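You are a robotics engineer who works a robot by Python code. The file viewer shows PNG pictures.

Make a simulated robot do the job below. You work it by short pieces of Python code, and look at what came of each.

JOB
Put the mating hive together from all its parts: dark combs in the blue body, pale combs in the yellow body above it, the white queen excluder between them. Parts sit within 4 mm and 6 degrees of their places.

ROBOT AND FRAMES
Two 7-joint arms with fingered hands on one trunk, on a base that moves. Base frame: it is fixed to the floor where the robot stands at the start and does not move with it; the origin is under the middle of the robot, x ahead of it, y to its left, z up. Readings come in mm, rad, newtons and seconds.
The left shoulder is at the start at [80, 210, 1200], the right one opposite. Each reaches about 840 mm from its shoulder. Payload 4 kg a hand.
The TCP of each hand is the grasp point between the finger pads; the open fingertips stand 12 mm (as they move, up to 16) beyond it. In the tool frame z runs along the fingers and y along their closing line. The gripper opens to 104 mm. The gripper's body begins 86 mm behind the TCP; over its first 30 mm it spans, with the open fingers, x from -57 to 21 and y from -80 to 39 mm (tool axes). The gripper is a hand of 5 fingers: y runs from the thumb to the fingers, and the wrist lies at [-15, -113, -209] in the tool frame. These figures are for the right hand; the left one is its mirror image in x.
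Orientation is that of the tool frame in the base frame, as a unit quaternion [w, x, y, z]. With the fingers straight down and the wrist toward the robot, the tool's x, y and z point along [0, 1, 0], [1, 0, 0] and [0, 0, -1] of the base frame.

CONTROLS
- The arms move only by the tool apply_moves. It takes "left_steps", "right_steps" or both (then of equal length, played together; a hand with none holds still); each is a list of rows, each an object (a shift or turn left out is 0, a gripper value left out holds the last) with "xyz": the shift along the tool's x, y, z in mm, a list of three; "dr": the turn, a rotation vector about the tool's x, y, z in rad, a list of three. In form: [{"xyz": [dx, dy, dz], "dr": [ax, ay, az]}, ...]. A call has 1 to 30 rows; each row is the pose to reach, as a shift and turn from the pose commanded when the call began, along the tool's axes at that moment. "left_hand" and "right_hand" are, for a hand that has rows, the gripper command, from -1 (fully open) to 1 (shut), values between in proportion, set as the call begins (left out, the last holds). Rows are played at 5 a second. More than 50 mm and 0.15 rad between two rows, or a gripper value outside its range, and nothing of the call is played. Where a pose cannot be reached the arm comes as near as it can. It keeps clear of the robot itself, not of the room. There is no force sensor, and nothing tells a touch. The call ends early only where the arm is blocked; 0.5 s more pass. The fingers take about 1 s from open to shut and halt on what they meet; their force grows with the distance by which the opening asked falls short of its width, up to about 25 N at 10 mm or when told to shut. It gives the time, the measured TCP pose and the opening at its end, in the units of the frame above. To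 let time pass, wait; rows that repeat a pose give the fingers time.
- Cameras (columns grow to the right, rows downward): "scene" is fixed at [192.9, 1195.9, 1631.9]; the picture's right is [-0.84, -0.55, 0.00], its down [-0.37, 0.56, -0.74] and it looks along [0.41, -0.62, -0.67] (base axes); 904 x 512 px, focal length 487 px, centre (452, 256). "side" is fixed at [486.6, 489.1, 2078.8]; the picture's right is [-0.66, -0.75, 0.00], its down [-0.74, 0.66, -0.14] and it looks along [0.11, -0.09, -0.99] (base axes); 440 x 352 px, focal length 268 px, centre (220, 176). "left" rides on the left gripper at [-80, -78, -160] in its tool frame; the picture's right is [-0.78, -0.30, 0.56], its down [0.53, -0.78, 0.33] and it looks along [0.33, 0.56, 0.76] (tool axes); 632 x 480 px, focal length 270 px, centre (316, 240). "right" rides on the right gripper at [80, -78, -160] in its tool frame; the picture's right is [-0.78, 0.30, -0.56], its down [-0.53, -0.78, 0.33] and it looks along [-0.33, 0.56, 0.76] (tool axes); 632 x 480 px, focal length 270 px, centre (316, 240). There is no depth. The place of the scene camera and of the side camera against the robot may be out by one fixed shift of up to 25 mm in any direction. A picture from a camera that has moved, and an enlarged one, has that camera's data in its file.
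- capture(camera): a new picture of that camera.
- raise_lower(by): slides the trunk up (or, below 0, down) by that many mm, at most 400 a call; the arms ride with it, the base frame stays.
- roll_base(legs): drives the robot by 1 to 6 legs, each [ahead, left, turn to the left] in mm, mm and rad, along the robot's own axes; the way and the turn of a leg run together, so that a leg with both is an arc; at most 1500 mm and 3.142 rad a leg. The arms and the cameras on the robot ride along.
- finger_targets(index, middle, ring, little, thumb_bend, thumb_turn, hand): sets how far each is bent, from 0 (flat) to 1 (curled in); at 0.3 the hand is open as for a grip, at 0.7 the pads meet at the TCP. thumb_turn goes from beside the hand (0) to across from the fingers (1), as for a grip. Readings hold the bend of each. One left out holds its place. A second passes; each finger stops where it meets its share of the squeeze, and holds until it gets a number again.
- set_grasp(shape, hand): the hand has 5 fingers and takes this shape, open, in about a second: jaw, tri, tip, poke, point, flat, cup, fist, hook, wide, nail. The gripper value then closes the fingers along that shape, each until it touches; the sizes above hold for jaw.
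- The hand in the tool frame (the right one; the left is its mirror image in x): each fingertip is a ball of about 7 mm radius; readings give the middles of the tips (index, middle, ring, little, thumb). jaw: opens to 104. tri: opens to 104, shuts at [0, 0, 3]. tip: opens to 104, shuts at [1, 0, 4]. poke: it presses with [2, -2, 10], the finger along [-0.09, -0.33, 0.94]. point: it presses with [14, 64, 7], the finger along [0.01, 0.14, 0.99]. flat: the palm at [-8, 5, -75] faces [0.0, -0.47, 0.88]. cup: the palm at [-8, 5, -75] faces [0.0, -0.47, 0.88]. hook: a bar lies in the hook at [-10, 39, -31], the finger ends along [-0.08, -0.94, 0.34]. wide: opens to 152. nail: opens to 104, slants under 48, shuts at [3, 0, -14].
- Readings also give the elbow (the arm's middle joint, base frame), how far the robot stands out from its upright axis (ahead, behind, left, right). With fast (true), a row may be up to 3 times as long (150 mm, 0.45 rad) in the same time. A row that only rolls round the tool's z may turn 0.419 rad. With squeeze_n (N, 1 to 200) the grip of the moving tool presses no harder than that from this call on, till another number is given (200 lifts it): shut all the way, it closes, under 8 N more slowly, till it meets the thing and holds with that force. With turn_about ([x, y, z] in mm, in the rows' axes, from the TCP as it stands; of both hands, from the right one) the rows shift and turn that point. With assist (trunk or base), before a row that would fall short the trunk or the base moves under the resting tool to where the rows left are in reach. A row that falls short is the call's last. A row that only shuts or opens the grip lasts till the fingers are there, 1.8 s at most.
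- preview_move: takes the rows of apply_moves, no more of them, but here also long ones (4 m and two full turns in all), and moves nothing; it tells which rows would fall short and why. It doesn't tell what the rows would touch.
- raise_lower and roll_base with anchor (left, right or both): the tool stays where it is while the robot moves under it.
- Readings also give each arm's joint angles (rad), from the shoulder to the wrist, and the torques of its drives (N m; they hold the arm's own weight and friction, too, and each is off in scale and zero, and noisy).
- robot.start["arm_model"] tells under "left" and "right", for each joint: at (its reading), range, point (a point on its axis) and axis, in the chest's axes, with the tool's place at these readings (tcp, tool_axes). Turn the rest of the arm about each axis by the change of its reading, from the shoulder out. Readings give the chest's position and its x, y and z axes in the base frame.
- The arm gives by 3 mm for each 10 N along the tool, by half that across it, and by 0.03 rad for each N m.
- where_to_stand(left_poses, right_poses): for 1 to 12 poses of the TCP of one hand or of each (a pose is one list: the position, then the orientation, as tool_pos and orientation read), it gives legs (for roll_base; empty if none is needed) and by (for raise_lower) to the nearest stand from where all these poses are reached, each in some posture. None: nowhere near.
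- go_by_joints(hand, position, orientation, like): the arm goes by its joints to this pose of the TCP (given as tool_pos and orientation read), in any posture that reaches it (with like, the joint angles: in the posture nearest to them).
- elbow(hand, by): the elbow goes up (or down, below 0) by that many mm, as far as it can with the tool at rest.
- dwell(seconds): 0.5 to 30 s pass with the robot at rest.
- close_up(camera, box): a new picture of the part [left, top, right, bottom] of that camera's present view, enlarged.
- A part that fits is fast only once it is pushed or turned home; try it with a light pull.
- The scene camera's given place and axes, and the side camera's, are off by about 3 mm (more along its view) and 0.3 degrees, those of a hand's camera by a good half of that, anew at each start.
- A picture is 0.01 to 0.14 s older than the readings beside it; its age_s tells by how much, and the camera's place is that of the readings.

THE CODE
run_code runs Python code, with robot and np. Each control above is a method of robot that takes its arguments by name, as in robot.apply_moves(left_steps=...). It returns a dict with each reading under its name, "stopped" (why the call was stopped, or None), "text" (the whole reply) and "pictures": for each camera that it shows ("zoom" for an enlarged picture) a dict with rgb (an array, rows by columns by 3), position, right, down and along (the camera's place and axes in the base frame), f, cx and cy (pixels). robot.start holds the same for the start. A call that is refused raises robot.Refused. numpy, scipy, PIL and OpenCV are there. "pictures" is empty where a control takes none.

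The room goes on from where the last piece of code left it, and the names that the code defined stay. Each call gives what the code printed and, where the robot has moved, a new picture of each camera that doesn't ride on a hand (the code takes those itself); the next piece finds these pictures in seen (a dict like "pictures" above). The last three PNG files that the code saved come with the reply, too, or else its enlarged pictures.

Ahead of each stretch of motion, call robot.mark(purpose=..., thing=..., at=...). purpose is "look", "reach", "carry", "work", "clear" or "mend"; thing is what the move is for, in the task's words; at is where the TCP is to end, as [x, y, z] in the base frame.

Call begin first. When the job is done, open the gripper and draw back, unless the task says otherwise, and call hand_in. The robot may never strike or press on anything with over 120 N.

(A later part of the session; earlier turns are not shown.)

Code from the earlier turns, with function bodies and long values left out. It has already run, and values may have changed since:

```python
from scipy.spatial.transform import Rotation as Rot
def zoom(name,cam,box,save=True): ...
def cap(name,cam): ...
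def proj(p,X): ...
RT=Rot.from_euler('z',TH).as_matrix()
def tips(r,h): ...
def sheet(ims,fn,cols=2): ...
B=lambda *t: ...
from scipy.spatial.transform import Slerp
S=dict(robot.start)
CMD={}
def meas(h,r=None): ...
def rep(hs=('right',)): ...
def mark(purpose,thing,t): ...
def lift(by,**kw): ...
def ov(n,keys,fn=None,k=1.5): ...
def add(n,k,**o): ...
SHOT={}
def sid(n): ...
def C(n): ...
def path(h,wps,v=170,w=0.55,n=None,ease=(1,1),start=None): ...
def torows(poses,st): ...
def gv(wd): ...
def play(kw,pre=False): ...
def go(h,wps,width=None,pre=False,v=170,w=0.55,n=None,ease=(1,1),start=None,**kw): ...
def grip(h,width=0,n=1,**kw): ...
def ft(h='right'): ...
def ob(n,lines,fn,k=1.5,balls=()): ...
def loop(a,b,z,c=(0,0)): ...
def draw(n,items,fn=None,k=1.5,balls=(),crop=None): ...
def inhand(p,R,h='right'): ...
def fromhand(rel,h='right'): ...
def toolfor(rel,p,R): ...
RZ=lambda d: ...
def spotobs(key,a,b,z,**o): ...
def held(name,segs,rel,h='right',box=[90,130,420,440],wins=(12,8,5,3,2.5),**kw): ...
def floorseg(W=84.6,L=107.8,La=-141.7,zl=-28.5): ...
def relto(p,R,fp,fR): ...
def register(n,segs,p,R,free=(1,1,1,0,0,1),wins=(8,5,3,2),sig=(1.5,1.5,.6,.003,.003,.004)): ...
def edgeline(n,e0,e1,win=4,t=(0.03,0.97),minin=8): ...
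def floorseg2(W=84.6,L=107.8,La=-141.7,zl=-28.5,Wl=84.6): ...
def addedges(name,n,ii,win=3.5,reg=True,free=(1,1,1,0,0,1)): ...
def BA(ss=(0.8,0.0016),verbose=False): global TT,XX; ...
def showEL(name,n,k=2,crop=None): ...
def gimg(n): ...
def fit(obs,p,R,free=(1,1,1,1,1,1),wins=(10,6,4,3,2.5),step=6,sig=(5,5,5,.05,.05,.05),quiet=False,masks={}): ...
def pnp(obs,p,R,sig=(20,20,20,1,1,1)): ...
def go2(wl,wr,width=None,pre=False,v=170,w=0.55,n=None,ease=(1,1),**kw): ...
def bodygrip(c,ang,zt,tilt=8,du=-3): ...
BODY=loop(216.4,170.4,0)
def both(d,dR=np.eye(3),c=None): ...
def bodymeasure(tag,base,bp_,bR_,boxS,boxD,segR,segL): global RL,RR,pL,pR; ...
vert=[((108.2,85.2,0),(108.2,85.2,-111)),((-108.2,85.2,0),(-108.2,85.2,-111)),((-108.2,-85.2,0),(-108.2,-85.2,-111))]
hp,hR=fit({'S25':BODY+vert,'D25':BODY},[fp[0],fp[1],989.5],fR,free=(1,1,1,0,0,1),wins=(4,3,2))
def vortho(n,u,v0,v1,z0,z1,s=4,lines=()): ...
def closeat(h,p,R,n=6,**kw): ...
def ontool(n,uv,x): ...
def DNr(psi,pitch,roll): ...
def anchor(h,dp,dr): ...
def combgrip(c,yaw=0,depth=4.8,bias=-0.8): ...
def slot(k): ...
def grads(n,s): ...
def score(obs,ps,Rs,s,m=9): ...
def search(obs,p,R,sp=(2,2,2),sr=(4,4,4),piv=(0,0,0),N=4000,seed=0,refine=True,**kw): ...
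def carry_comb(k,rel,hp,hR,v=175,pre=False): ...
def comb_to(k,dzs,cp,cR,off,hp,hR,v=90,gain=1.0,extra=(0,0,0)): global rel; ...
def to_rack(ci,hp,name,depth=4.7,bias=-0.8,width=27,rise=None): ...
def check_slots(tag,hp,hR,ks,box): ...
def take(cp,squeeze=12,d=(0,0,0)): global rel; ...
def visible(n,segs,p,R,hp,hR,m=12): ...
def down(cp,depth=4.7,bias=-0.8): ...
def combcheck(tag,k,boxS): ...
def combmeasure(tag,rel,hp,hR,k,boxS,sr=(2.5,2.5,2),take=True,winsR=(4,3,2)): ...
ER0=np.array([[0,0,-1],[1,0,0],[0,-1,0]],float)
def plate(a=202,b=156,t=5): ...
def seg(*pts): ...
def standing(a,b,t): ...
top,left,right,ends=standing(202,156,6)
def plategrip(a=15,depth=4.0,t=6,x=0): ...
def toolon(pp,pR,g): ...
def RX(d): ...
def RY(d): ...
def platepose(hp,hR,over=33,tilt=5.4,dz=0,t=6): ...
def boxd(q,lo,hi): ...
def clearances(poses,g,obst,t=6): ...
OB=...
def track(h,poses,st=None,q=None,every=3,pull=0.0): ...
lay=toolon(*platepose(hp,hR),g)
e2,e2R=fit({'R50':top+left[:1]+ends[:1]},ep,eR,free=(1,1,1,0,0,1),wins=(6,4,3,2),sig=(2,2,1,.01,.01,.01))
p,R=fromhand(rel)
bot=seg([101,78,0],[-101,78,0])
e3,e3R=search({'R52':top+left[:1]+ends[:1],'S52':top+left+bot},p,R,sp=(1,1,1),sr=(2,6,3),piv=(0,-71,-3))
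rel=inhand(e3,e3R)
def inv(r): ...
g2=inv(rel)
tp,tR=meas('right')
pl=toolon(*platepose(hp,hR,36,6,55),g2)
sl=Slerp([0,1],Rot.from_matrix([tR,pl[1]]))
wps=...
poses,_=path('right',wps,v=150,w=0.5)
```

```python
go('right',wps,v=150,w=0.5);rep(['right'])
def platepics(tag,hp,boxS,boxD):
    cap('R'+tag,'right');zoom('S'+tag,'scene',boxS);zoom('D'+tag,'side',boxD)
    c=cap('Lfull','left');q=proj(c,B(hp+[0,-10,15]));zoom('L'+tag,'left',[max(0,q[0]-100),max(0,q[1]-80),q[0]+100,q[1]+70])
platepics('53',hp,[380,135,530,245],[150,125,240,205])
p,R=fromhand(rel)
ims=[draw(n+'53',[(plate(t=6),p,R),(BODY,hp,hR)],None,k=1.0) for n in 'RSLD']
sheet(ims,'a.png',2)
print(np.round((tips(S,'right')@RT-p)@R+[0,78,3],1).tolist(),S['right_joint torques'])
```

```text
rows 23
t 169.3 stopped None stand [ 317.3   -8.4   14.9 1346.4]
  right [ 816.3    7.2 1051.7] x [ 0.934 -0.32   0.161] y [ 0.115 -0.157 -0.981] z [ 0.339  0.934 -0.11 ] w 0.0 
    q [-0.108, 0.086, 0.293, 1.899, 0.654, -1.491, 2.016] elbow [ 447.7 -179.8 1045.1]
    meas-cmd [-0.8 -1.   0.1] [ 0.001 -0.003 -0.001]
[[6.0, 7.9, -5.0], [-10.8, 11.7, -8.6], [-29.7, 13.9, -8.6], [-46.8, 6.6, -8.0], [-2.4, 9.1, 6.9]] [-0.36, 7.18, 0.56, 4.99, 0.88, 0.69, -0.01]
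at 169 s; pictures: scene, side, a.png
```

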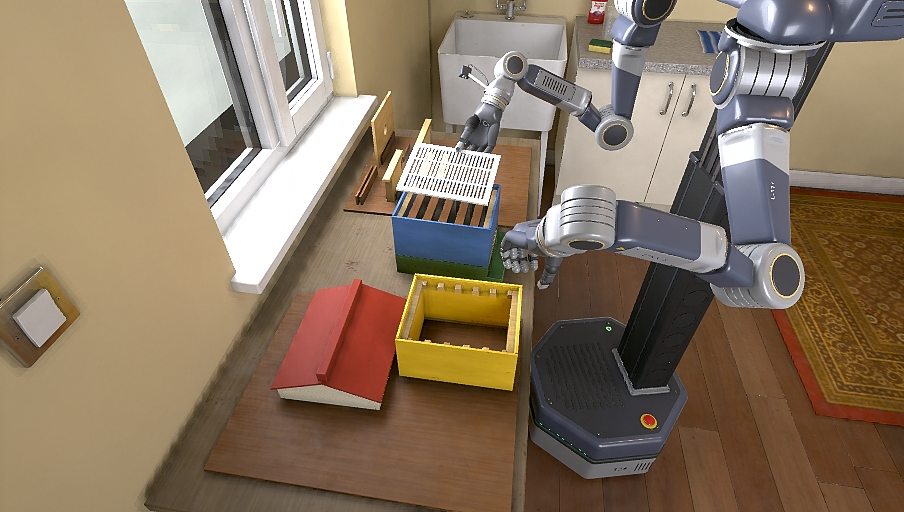

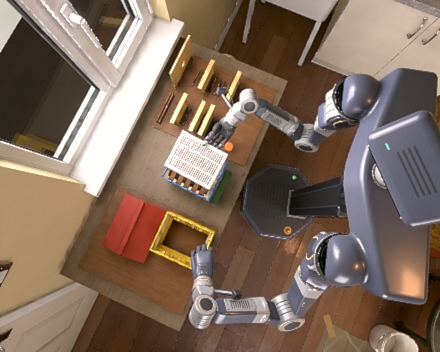

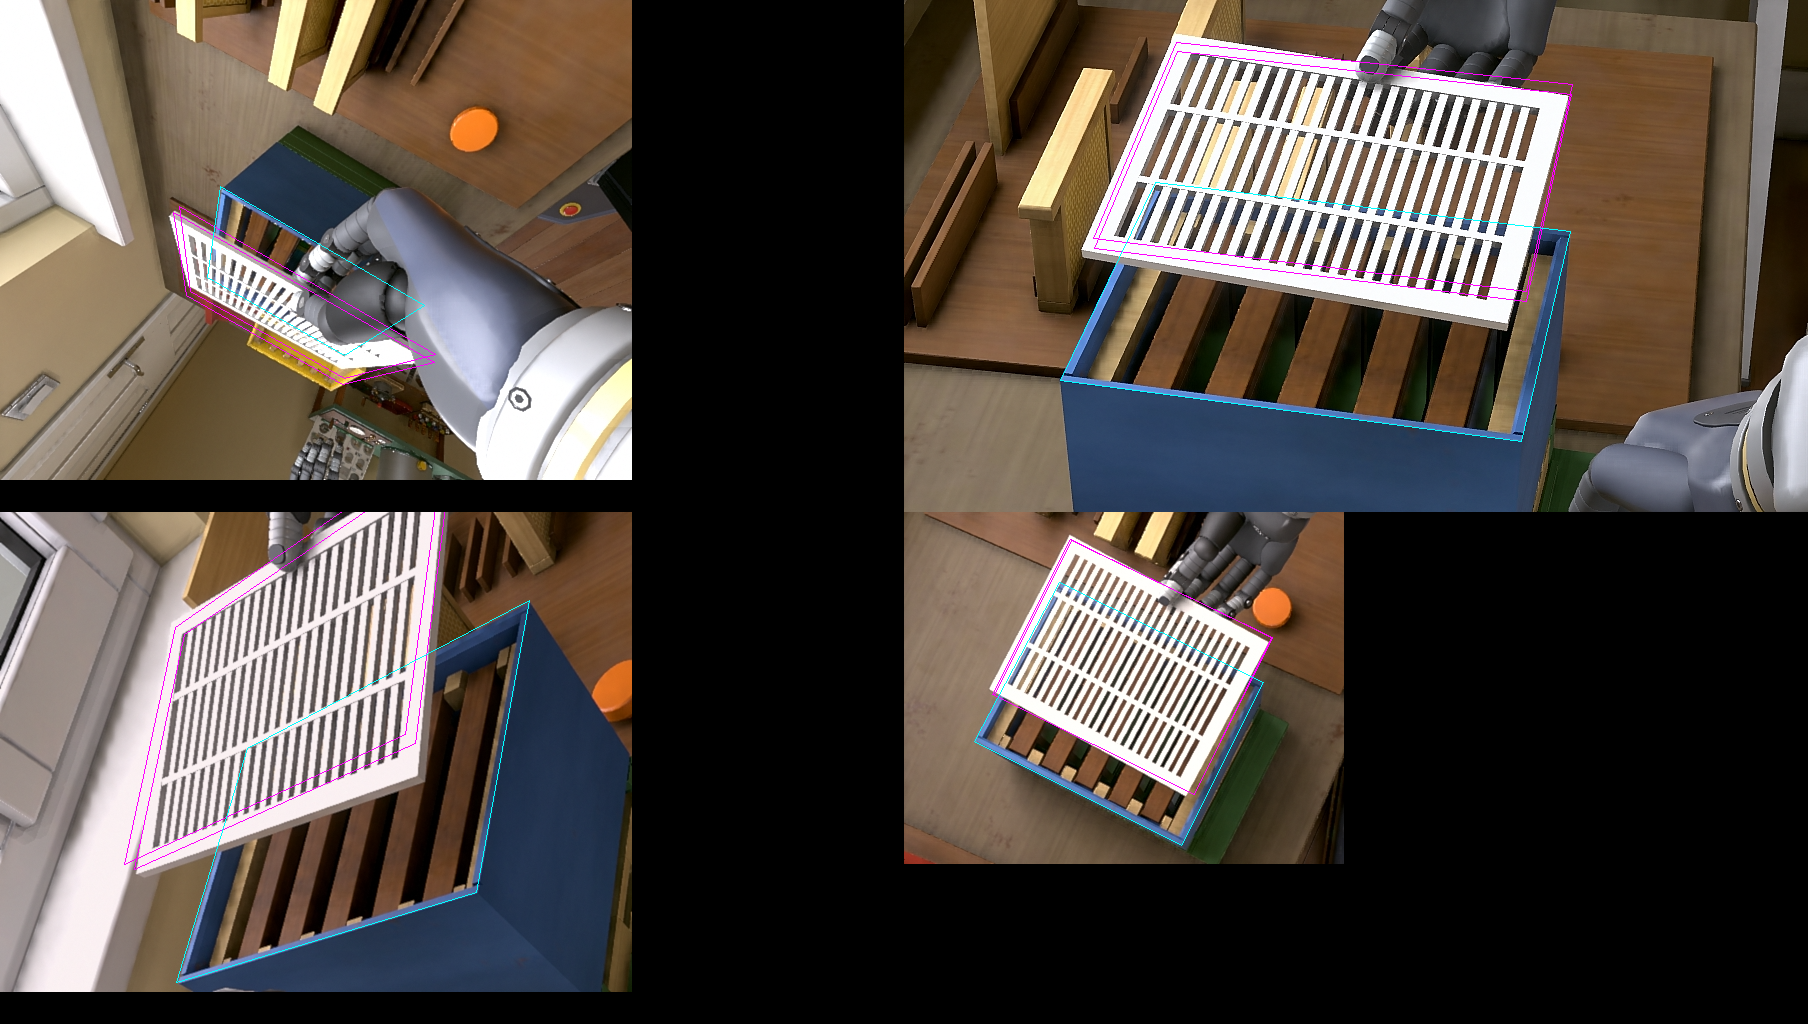

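```python
def plsegs(t):
    tl=loop(202,156,0);far=seg([101,78,-t],[-101,78,-t]);frt=seg([-101,-78,-t],[-101,78,-t])
    nearL=seg([101,-78,0],[25,-78,0]);nearR=seg([-60,-78,0],[-101,-78,0])
    t3=[tl[0],tl[2],tl[3]]
    return {'S':t3+nearL+nearR+far,'D':t3+nearL+nearR,'L':t3+nearL+nearR+far+frt,'R':nearL+[tl[0]]+seg([101,78,0],[30,78,0])}
def platefit(tag,p,R,hp,hR,t=6,cams='SDL',sr=(3,3,2),sp=(1.5,1.5,1.5),segs=None):
    SHOT.pop(sid('L'+tag),None)
    register('L'+tag,[BODY[2],BODY[3],vert[1],vert[2]] if False else BODY+[vert[1],vert[2]],hp,hR,wins=(4,3,2))
    sg=segs or plsegs(t);obs={n+tag:sg[n] for n in cams}
    p2,R2=search(obs,p,R,sp=sp,sr=sr,piv=(0,-70,-3))
    cs=np.array([[101,78,-t],[-101,78,-t],[101,-78,-t],[-101,-78,-t]],float);q=(p2+cs@R2.T-hp)@hR
    print('lower corners in hive frame',np.round(q,1).tolist());print('yaw,pitch,roll',np.round(Rot.from_matrix(hR.T@R2).as_euler('ZYX',degrees=True),2))
    print('tips (hive frame)',np.round((tips(S,'right')@RT-hp)@hR,1).tolist())
    sheet([draw(n+tag,[(sg[n],p2,R2),(BODY,hp,hR)],None,k=1.0 if n!='D' else 1.4) for n in 'RSLD'],'a.png',2)
    return p2,R2
p2,R2=platefit('53',p,R,hp,hR,sr=(4,4,3))
```

```text
fit p [823.9 115.6 988.4] yaw,pitch,roll [-2.49  0.    0.  ] d [ 0.1  0.4 -0.6] n 215 in 0.89 med 0.25
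fit p [ 826.1   80.6 1042. ] yaw,pitch,roll [ -4.38  -2.16 -10.79] d [-0.1  0.5  0.1] n 592 in 0.84 med 0.51
lower corners in hive frame [[107.9, 37.9, 36.3], [-93.8, 44.0, 28.6], [102.2, -115.2, 65.4], [-99.6, -109.1, 57.8]]
yaw,pitch,roll [ -1.74  -2.16 -10.79]
tips (hive frame) [[6.1, -106.0, 58.3], [-10.7, -102.6, 54.3], [-29.6, -100.5, 54.0], [-46.7, -107.7, 55.3], [-2.3, -103.6, 70.0]]
at 169 s; pictures: a.png
```

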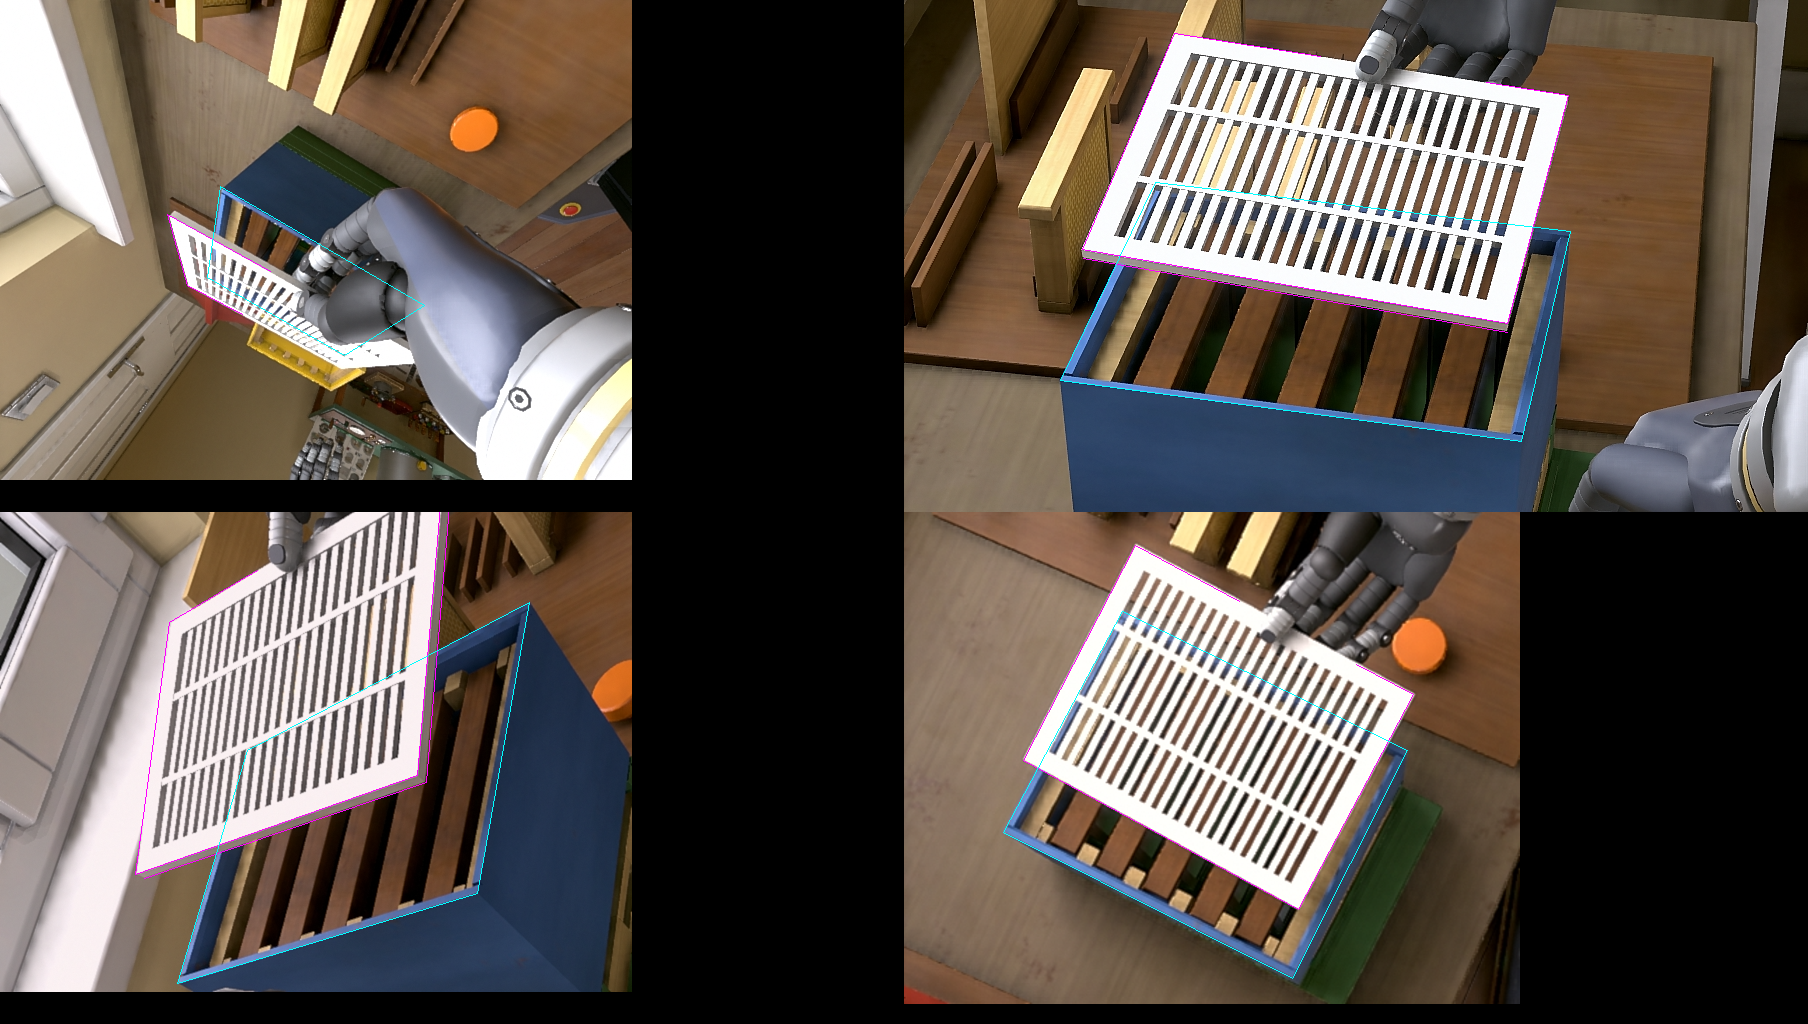

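```python
rel=inhand(p2,R2);g2=inv(rel)
w1=toolon(*platepose(hp,hR,35,7,17),g2)
go('right',[w1],v=70,w=0.25);rep(['right'])
platepics('54',hp,[380,140,530,245],[150,125,240,205])
p,R=fromhand(rel);p2,R2=platefit('54',p,R,hp,hR,sr=(1.5,1.5,1))
```

```text
rows 5
t 170.7 stopped None stand [ 317.3   -8.4   14.9 1346.4]
  right [ 816.3    8.7 1013.6] x [ 0.946 -0.305  0.111] y [ 0.088 -0.09  -0.992] z [ 0.313  0.948 -0.059] w 0.0 
    q [-0.087, 0.047, 0.312, 1.772, 0.764, -1.41, 1.897] elbow [ 440.8 -185.4 1047.2]
    meas-cmd [ 0.7  0.4 -0.8] [-0.002 -0.005 -0.007]
fit p [823.8 115.8 988.6] yaw,pitch,roll [-2.43  0.    0.  ] d [ 0.   0.6 -0.4] n 219 in 0.82 med 0.26
fit p [ 823.5   79.9 1008.6] yaw,pitch,roll [-2.98  0.42 -7.49] d [-0.3  0.3  0.1] n 630 in 0.84 med 0.52
lower corners in hive frame [[102.7, 40.6, 2.7], [-99.3, 41.8, 4.2], [101.9, -114.0, 23.0], [-100.1, -112.8, 24.5]]
yaw,pitch,roll [-0.35  0.42 -7.49]
tips (hive frame) [[5.8, -104.0, 20.1], [-11.2, -100.8, 16.8], [-27.7, -100.1, 17.2], [-47.0, -106.9, 18.8], [-1.6, -103.0, 31.6]]
at 171 s; pictures: scene, side, a.png
```

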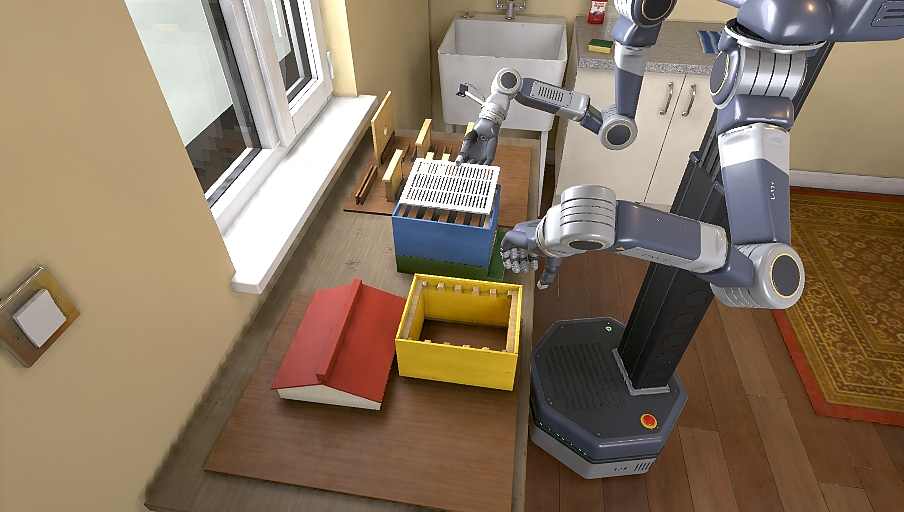

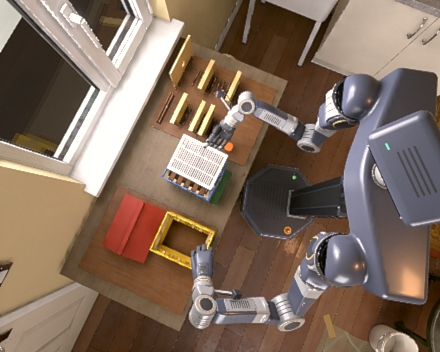

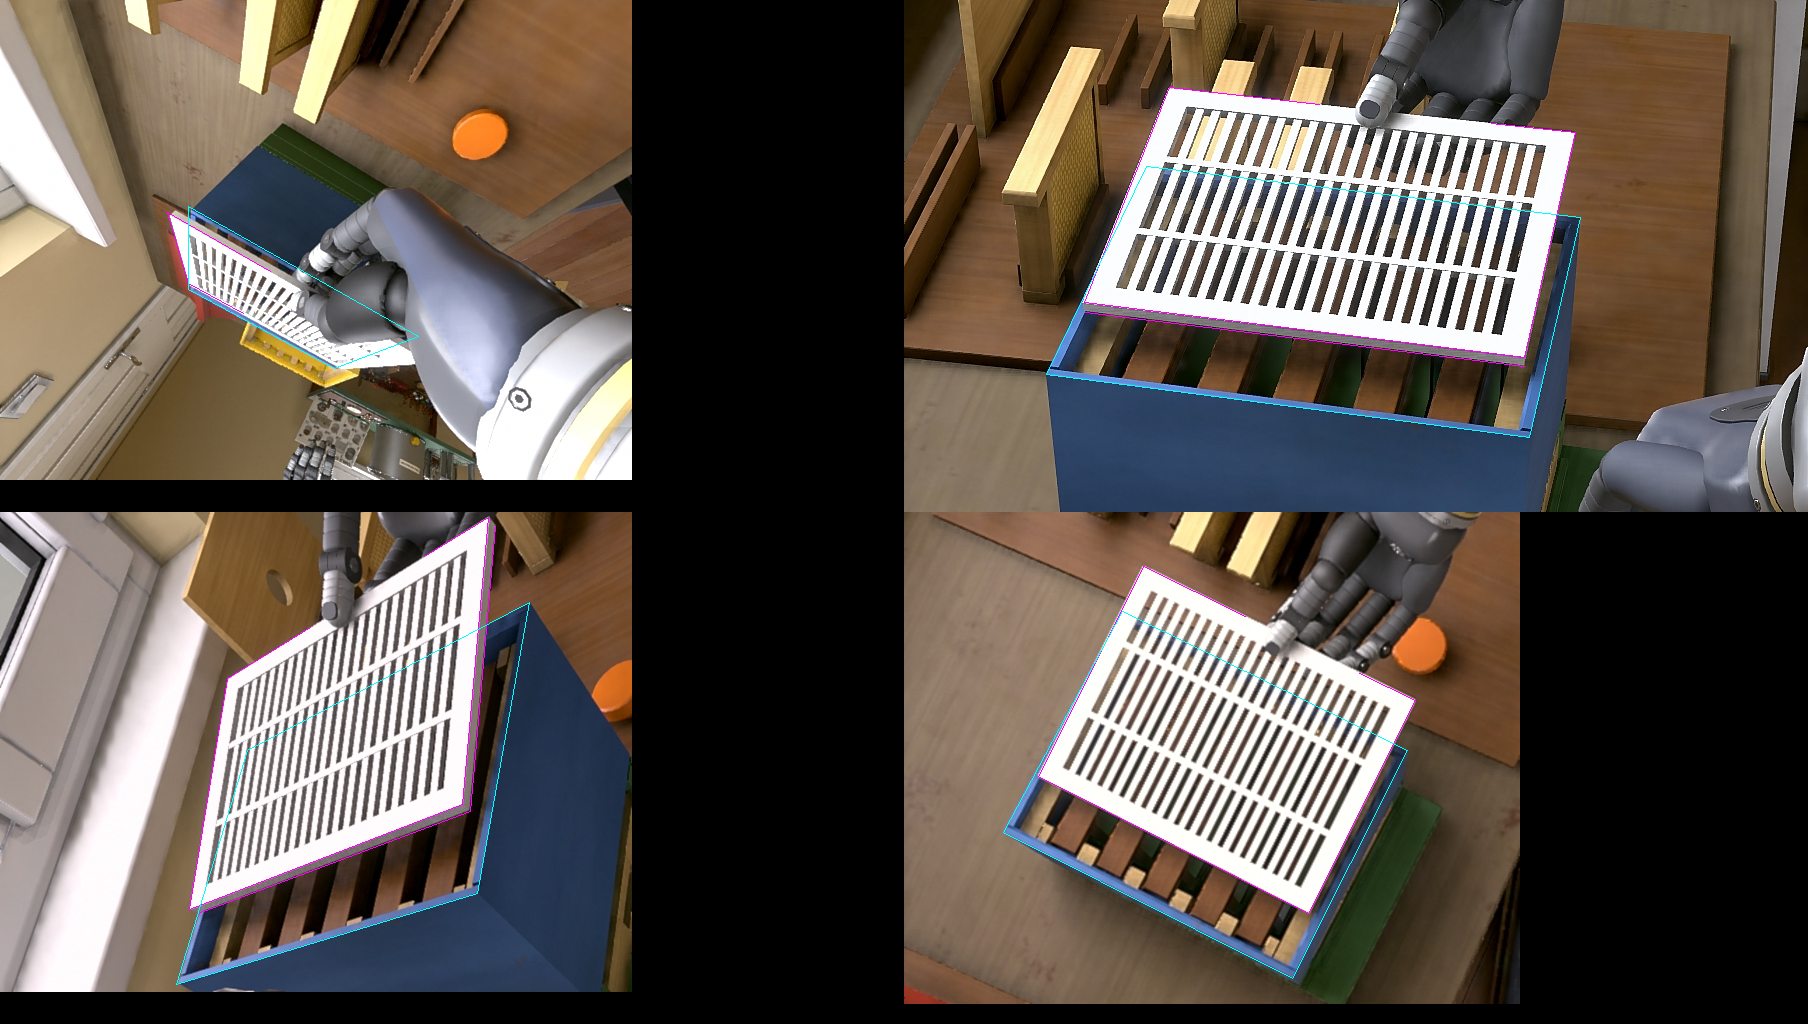

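```python
rel=inhand(p2,R2);g2=inv(rel)
wa=toolon(*platepose(hp,hR,36,7.3,14),g2);wb=toolon(*platepose(hp,hR,36,5.9,0.3),g2)
go('right',[(wa[0]+[-0.4,0,0],wa[1]),(wb[0]+[-0.4,0,0],wb[1])],v=30,w=0.2,n=4);rep(['right'])
platepics('55',hp,[380,145,530,245],[150,125,240,205])
p,R=fromhand(rel);p2,R2=platefit('55',p,R,hp,hR,sr=(1.5,1.5,1));print(S['right_joint torques'])
```

```text
rows 4
t 171.9 stopped None stand [ 317.3   -8.4   14.9 1346.4]
  right [814.4   7.5 994.7] x [ 0.948 -0.302  0.104] y [ 0.09  -0.062 -0.994] z [ 0.306  0.951 -0.032] w 0.0 
    q [-0.082, 0.019, 0.318, 1.709, 0.819, -1.353, 1.826] elbow [ 431.5 -191.  1045.5]
    meas-cmd [ 0.3 -1.1 -0.4] [-0.002  0.002 -0.006]
fit p [823.7 115.5 988.4] yaw,pitch,roll [-2.51  0.    0.  ] d [ 0.   0.3 -0.7] n 226 in 0.9 med 0.24
fit p [821.   80.1 991.1] yaw,pitch,roll [-2.6   0.69 -5.66] d [-0.1  0.3  0.1] n 621 in 0.79 med 0.52
lower corners in hive frame [[99.7, 41.9, -12.8], [-102.3, 41.8, -10.4], [100.0, -113.3, 2.5], [-102.0, -113.4, 5.0]]
yaw,pitch,roll [ 0.03  0.69 -5.66]
tips (hive frame) [[3.9, -104.5, 0.1], [-13.0, -101.9, -1.9], [-30.6, -100.8, -1.7], [-48.8, -108.3, -0.1], [-3.6, -104.4, 13.6]]
[-0.02, 5.24, 0.84, 5.48, 1.03, 0.51, -0.03]
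at 172 s; pictures: scene, side, a.png
```

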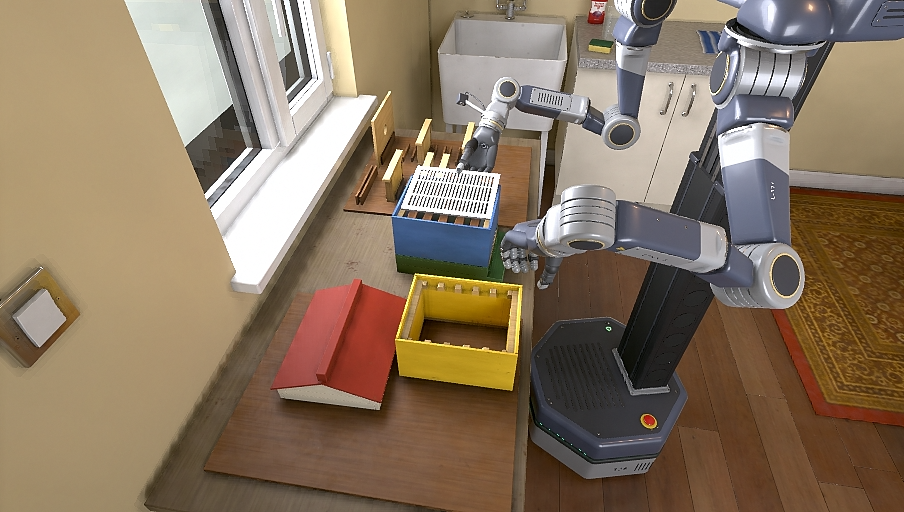

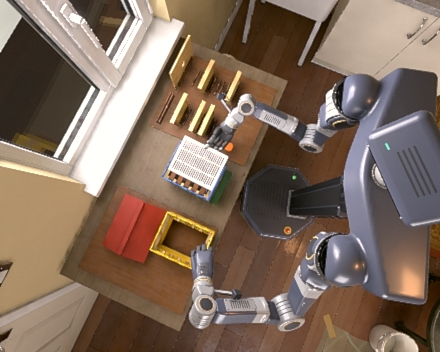

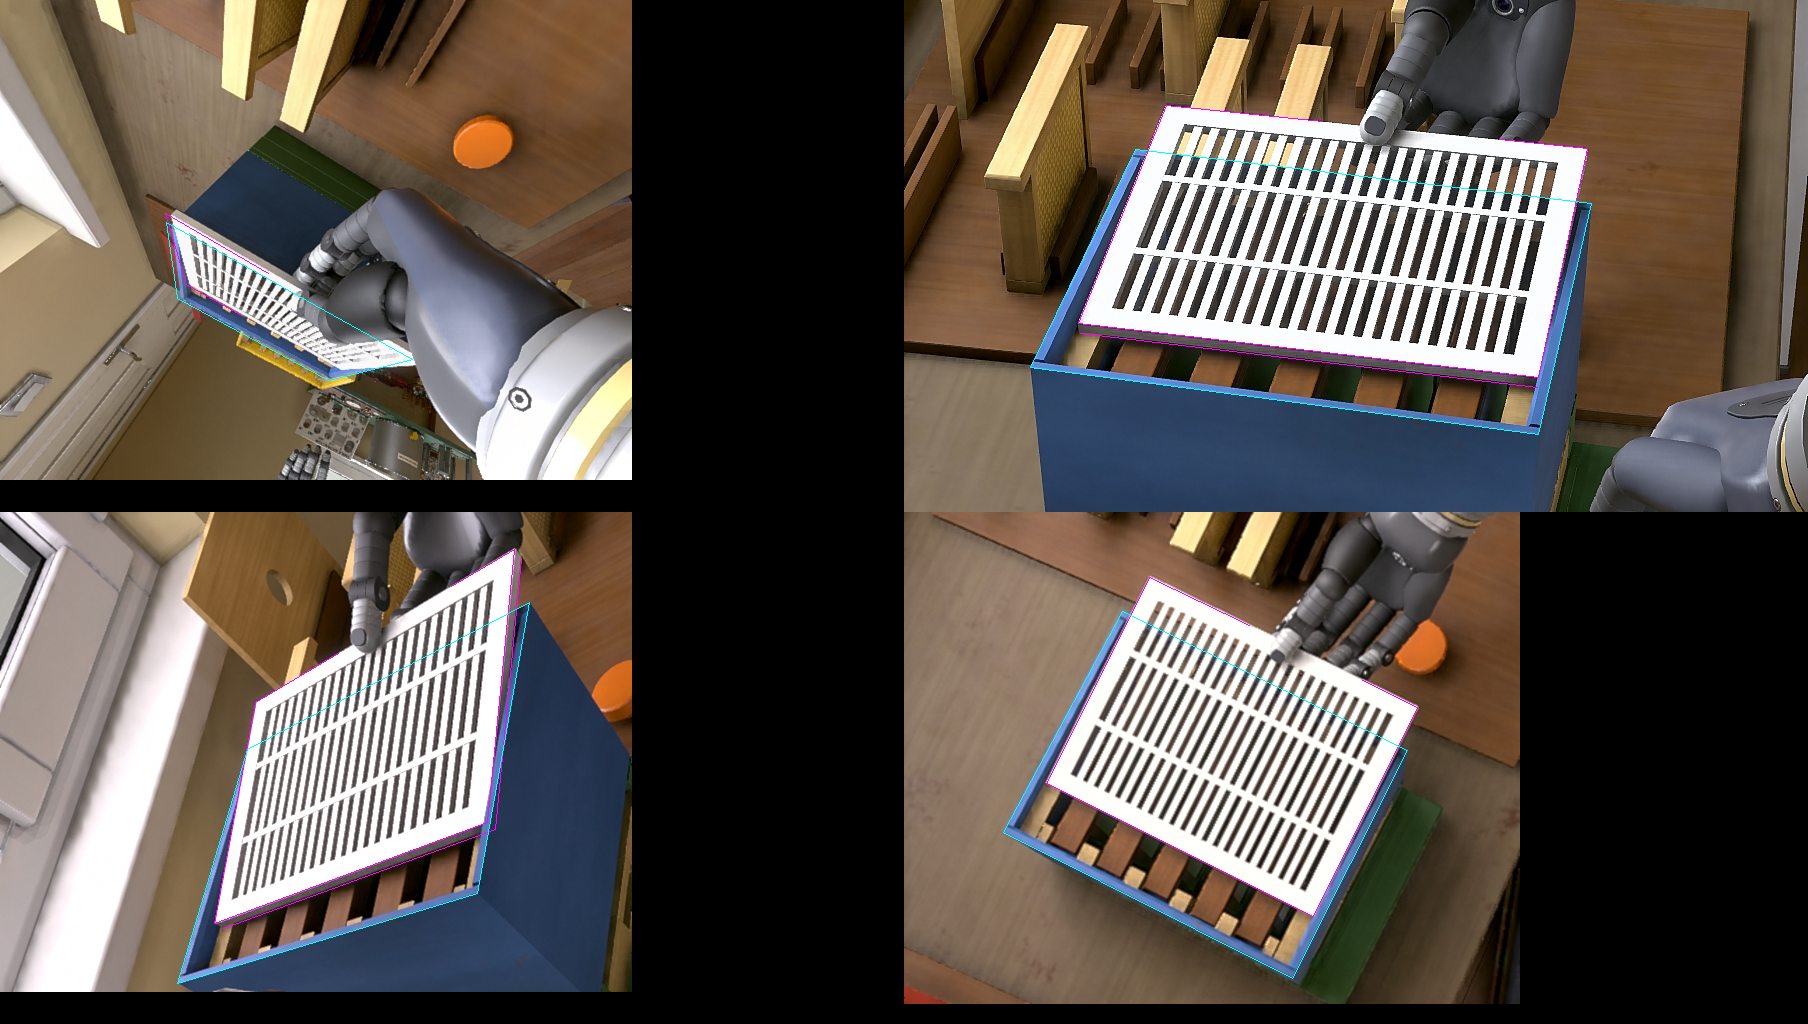

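```python
tp,tR=meas('right');Rp=hR@RX(-24)@hR.T@tR;th=np.array([0,-27,3.])
def thumbat(q,R): return hp+hR@np.array(q,float)-R@th,R
R1=hR@RX(-9)@hR.T@tR
wps=[thumbat([-2,-122,32],R1),thumbat([0,-128,10.5],Rp)]
mark('clear','queen excluder',wps[-1][0])
poses,st=path('right',wps,v=70,w=0.45)
rows=[{'xyz':[0,0,0]}]*2+torows(poses,st)
play({'right_steps':rows},True)
play({'right_steps':rows,'right_hand':gv(40)});rep(['right'])
platepics('56',hp,[380,145,530,245],[150,125,240,205])
p2,R2=platefit('56',p2,R2,hp,hR,sr=(1,1,1));print(S['right_joint torques'])
```

```text
every row is in reach
right fingertips at the last pose, as now bent (base frame): [[764.0, 318.0, 971.0], [748.0, 314.0, 967.0], [731.0, 308.0, 967.0], [717.0, 295.0, 971.0], [755.0, 320.0, 983.0]]
t 175.2 stopped None stand [ 317.3   -8.4   14.9 1346.4]
  right [820.2 -27.5 976.5] x [ 0.951 -0.233  0.204] y [ 0.076 -0.463 -0.883] z [ 0.301  0.855 -0.423] w 39.9 
    q [-0.112, 0.11, 0.26, 1.796, 0.356, -1.543, 1.923] elbow [ 458.2 -181.4 1048.1]
    meas-cmd [ 1.4 -1.  -0.8] [-0.005 -0.001 -0.003]
fit p [823.7 115.6 988.4] yaw,pitch,roll [-2.52  0.    0.  ] d [-0.   0.4 -0.6] n 222 in 0.89 med 0.23
fit p [821.4  80.1 989.7] yaw,pitch,roll [-2.29 -0.03 -5.68] d [-0.   0.3  0.1] n 608 in 0.79 med 0.52
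lower corners in hive frame [[99.9, 42.4, -13.0], [-102.1, 41.2, -13.1], [100.8, -112.8, 2.5], [-101.2, -114.0, 2.4]]
yaw,pitch,roll [ 0.34 -0.03 -5.68]
tips (hive frame) [[12.6, -152.7, -36.5], [-3.9, -149.8, -40.3], [-21.4, -149.5, -42.1], [-39.0, -159.7, -41.3], [1.6, -127.2, 9.9]]
[-0.7, 5.64, 0.14, 5.15, 0.4, 0.38, 0.06]
at 175 s; pictures: scene, side, a.png
```

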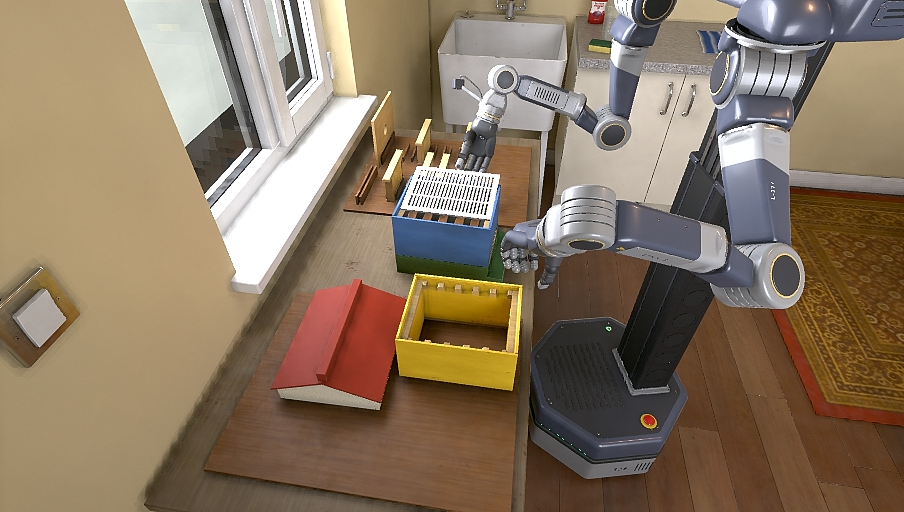

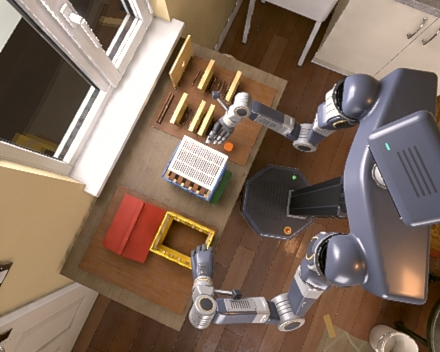

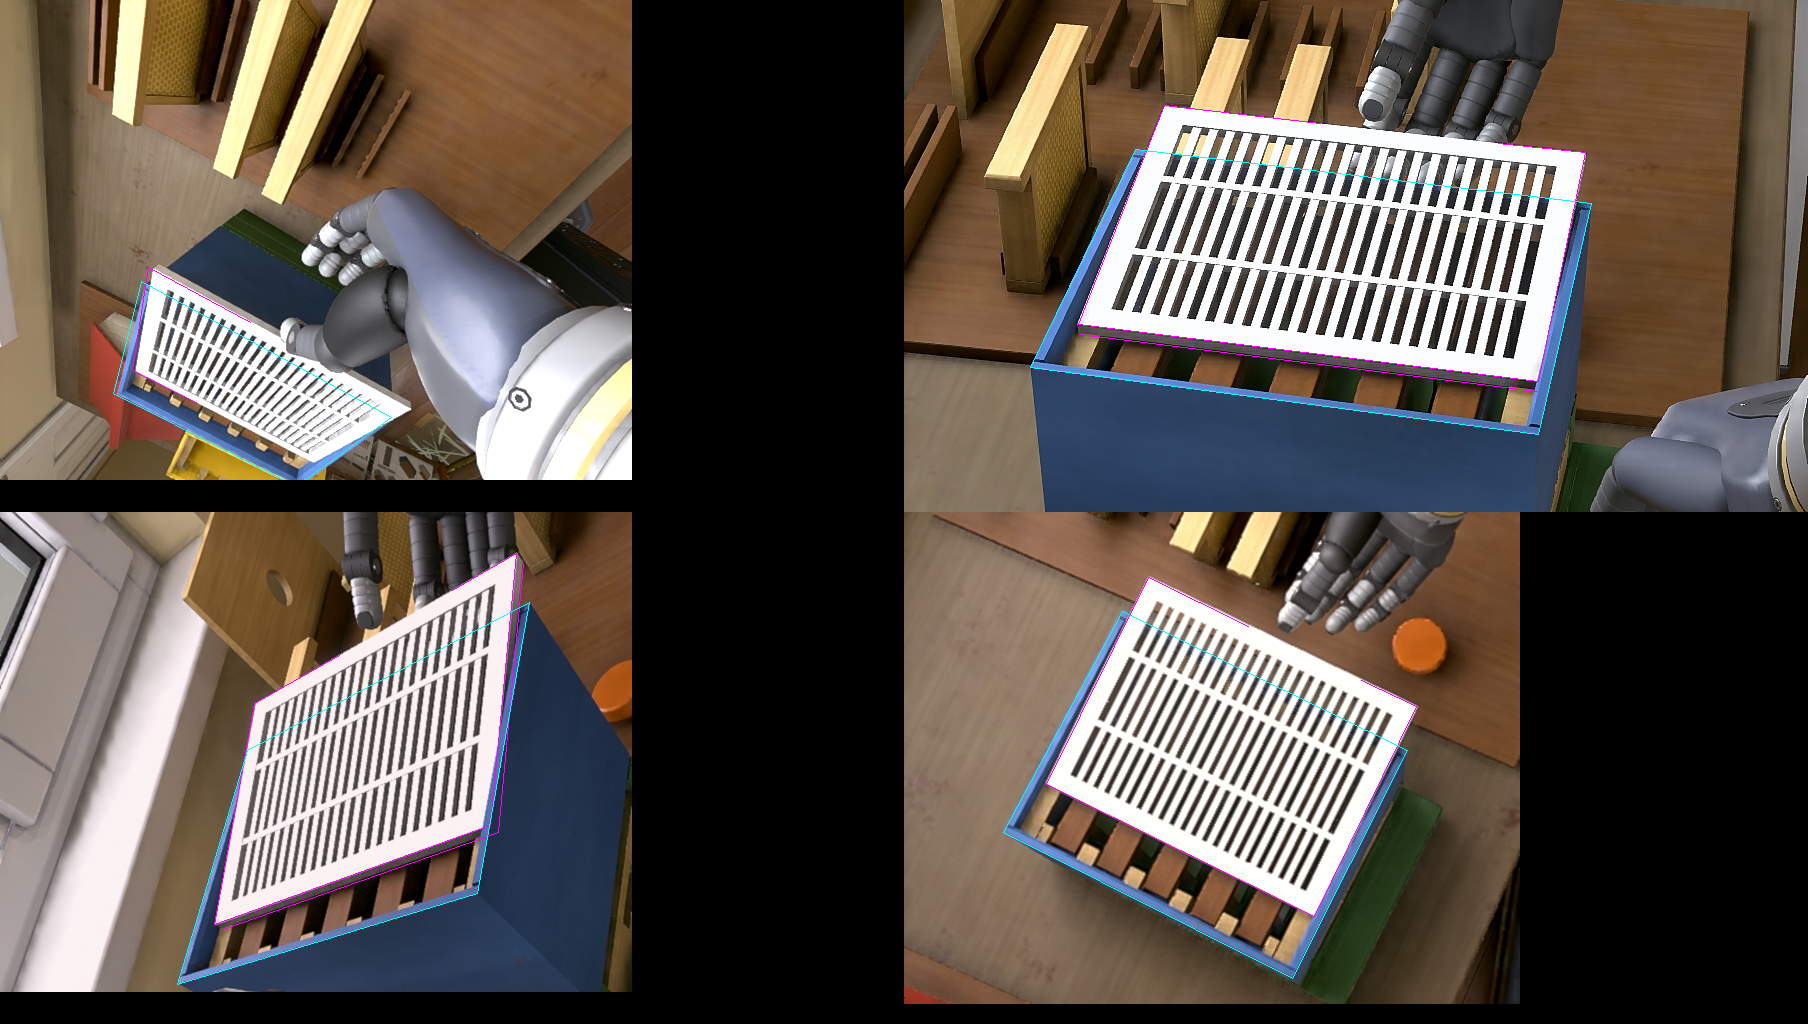

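```python
tp,tR=meas('right');t0=(tips(S,'right')@RT-hp)@hR;d=hR@(np.array([0.5,-83.8,8.8])-t0[4])
mark('work','queen excluder',tp+d)
p,R=CMD['right'];go('right',[(p+d+[0.5,-0.5,0],R)],v=40,start=CMD['right']);rep(['right'])
platepics('57',hp,[380,145,530,245],[150,125,240,205])
print(np.round((tips(S,'right')@RT-hp)@hR,1).tolist(),S['right_joint torques'])
sheet([draw(n+'57',[(loop(202,156,0),hp+[0,0,-6],hR),(BODY,hp,hR)],None,k=1.0 if n!='D' else 1.4) for n in 'RSLD'],'a.png',2)
```

```text
rows 7
t 177.1 stopped None stand [ 317.3   -8.4   14.9 1346.4]
  right [819.9  15.3 976.5] x [ 0.95  -0.235  0.204] y [ 0.076 -0.459 -0.885] z [ 0.302  0.857 -0.419] w 40.2 
    q [-0.192, 0.136, 0.195, 1.766, 0.304, -1.491, 2.053] elbow [ 463.5 -176.2 1045.7]
    meas-cmd [-0.2 -1.1  0.4] [ 0.    -0.002 -0.004]
[[10.4, -109.8, -36.6], [-6.1, -106.9, -40.3], [-23.6, -106.5, -42.1], [-41.2, -116.7, -41.4], [-0.6, -84.5, 10.0]] [-0.5, 7.17, 0.37, 4.94, 0.24, 0.35, 0.03]
at 177 s; pictures: scene, side, a.png
```

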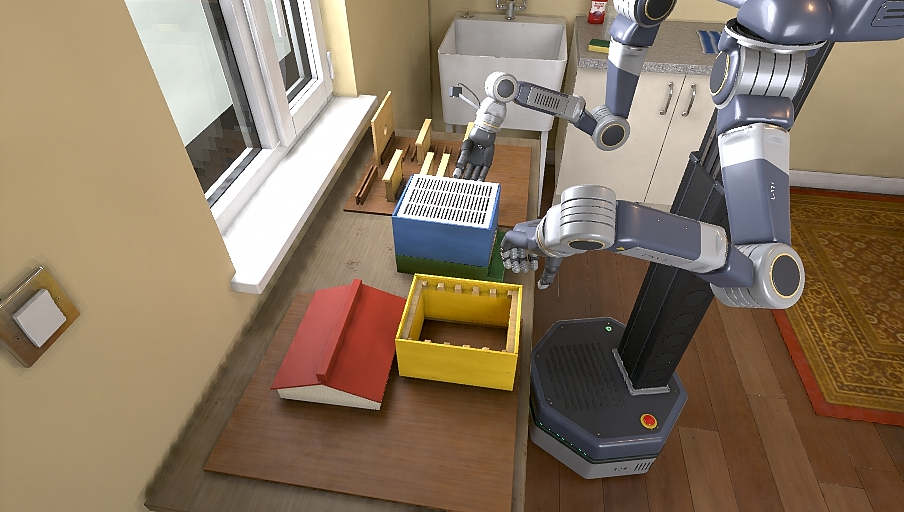

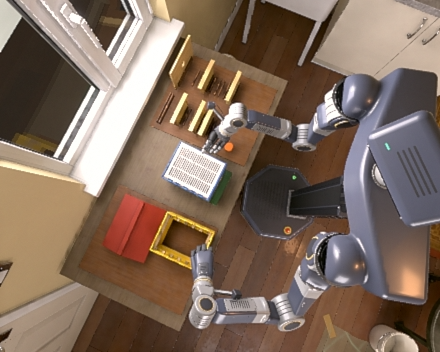

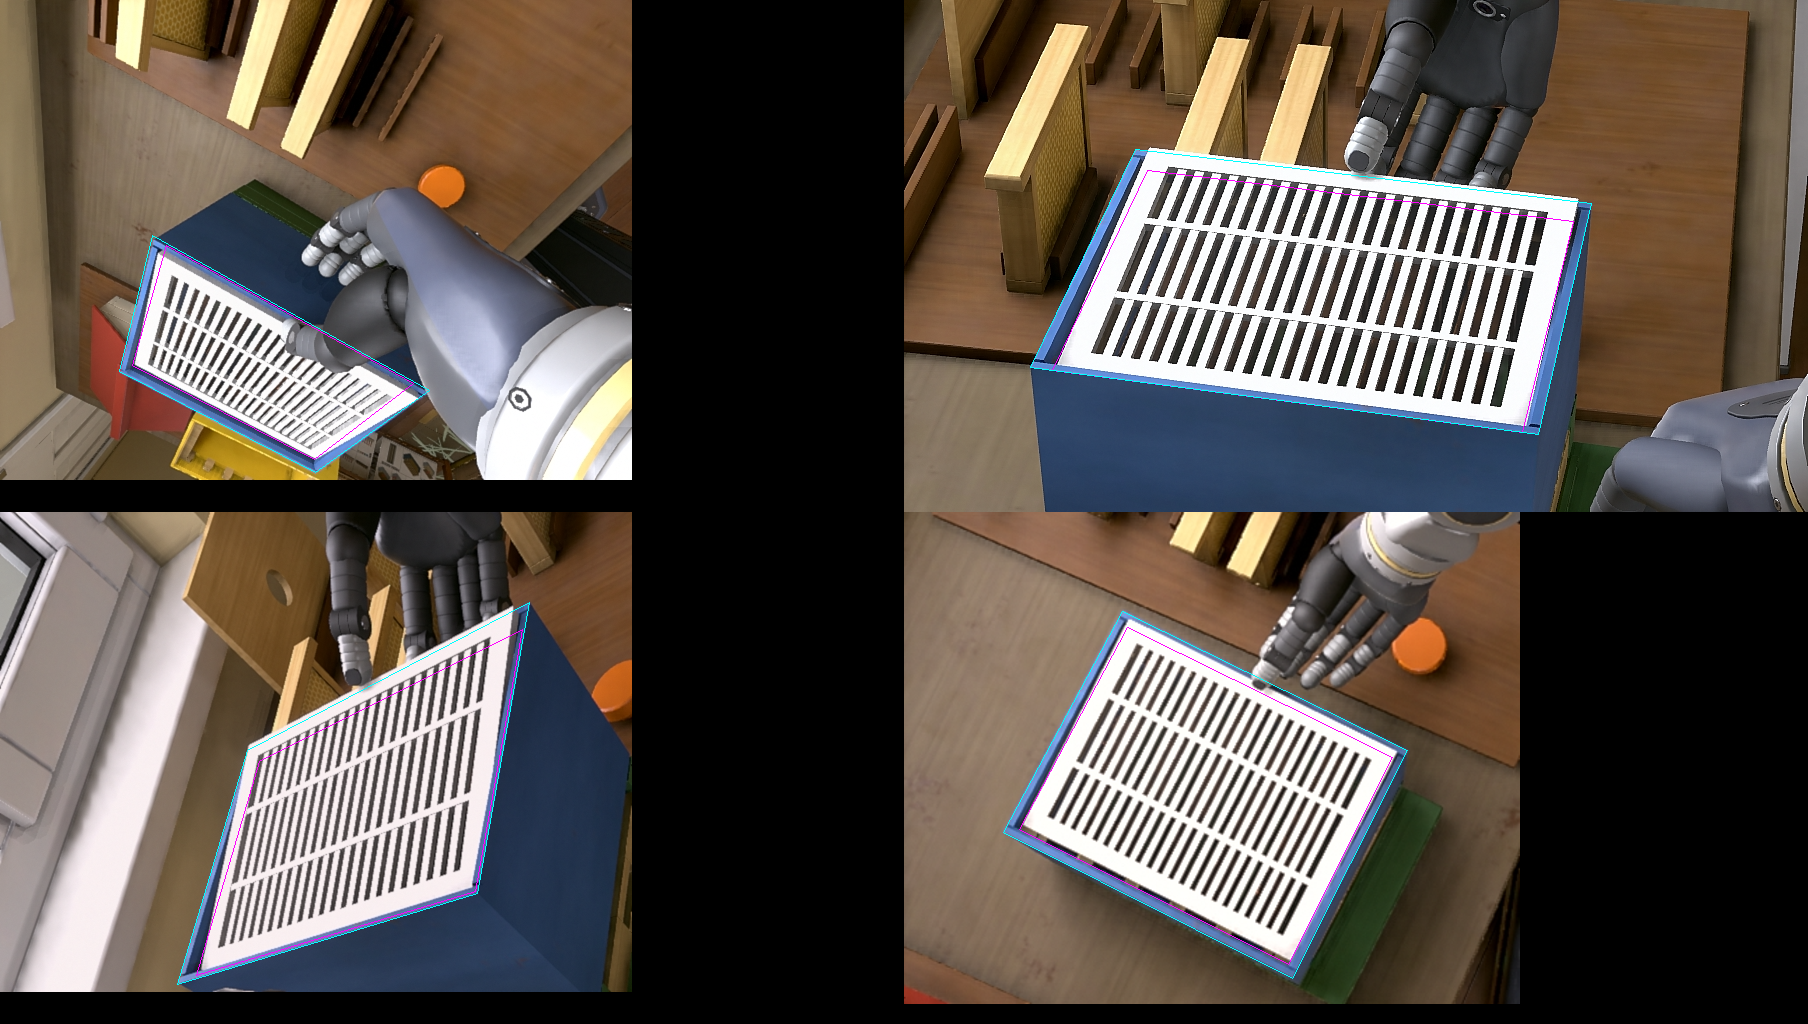

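```python
sg=plsegs(6);tl=loop(202,156,0);nearL=seg([101,-78,0],[20,-78,0]);nearR=seg([-20,-78,0],[-101,-78,0])
sg2={'S':[tl[0],tl[2]]+nearL+nearR,'D':[tl[0],tl[2],tl[3]]+nearL+nearR,'L':[tl[0]]+nearL+nearR,'R':nearL+[tl[0]]}
p,R=platepose(hp,hR,3,4.5,0)
p2,R2=platefit('57',p,R,hp,hR,sr=(.5,.5,.5),segs=sg2)
zoom('Dz','side',[185,140,230,180]);zoom('Sz','scene',[430,165,480,195])
draw('Sz',[(BODY,hp,hR)],'d.png',k=1.0,balls=list(tips(S,'right')[4:]))
```

```text
fit p [823.7 115.5 988.4] yaw,pitch,roll [-2.5  0.   0. ] d [-0.   0.3 -0.7] n 186 in 0.96 med 0.22
fit p [822.6 112.6 988.3] yaw,pitch,roll [-2.87  0.   -4.35] d [0.  0.6 0.1] n 329 in 0.95 med 0.51
lower corners in hive frame [[100.3, 74.2, -12.6], [-101.7, 75.0, -12.6], [99.7, -81.3, -0.8], [-102.3, -80.5, -0.8]]
yaw,pitch,roll [-0.23  0.   -4.35]
tips (hive frame) [[10.4, -109.8, -36.6], [-6.1, -106.9, -40.3], [-23.6, -106.5, -42.1], [-41.2, -116.7, -41.4], [-0.6, -84.5, 10.0]]
at 177 s; pictures: a.png, d.png
```

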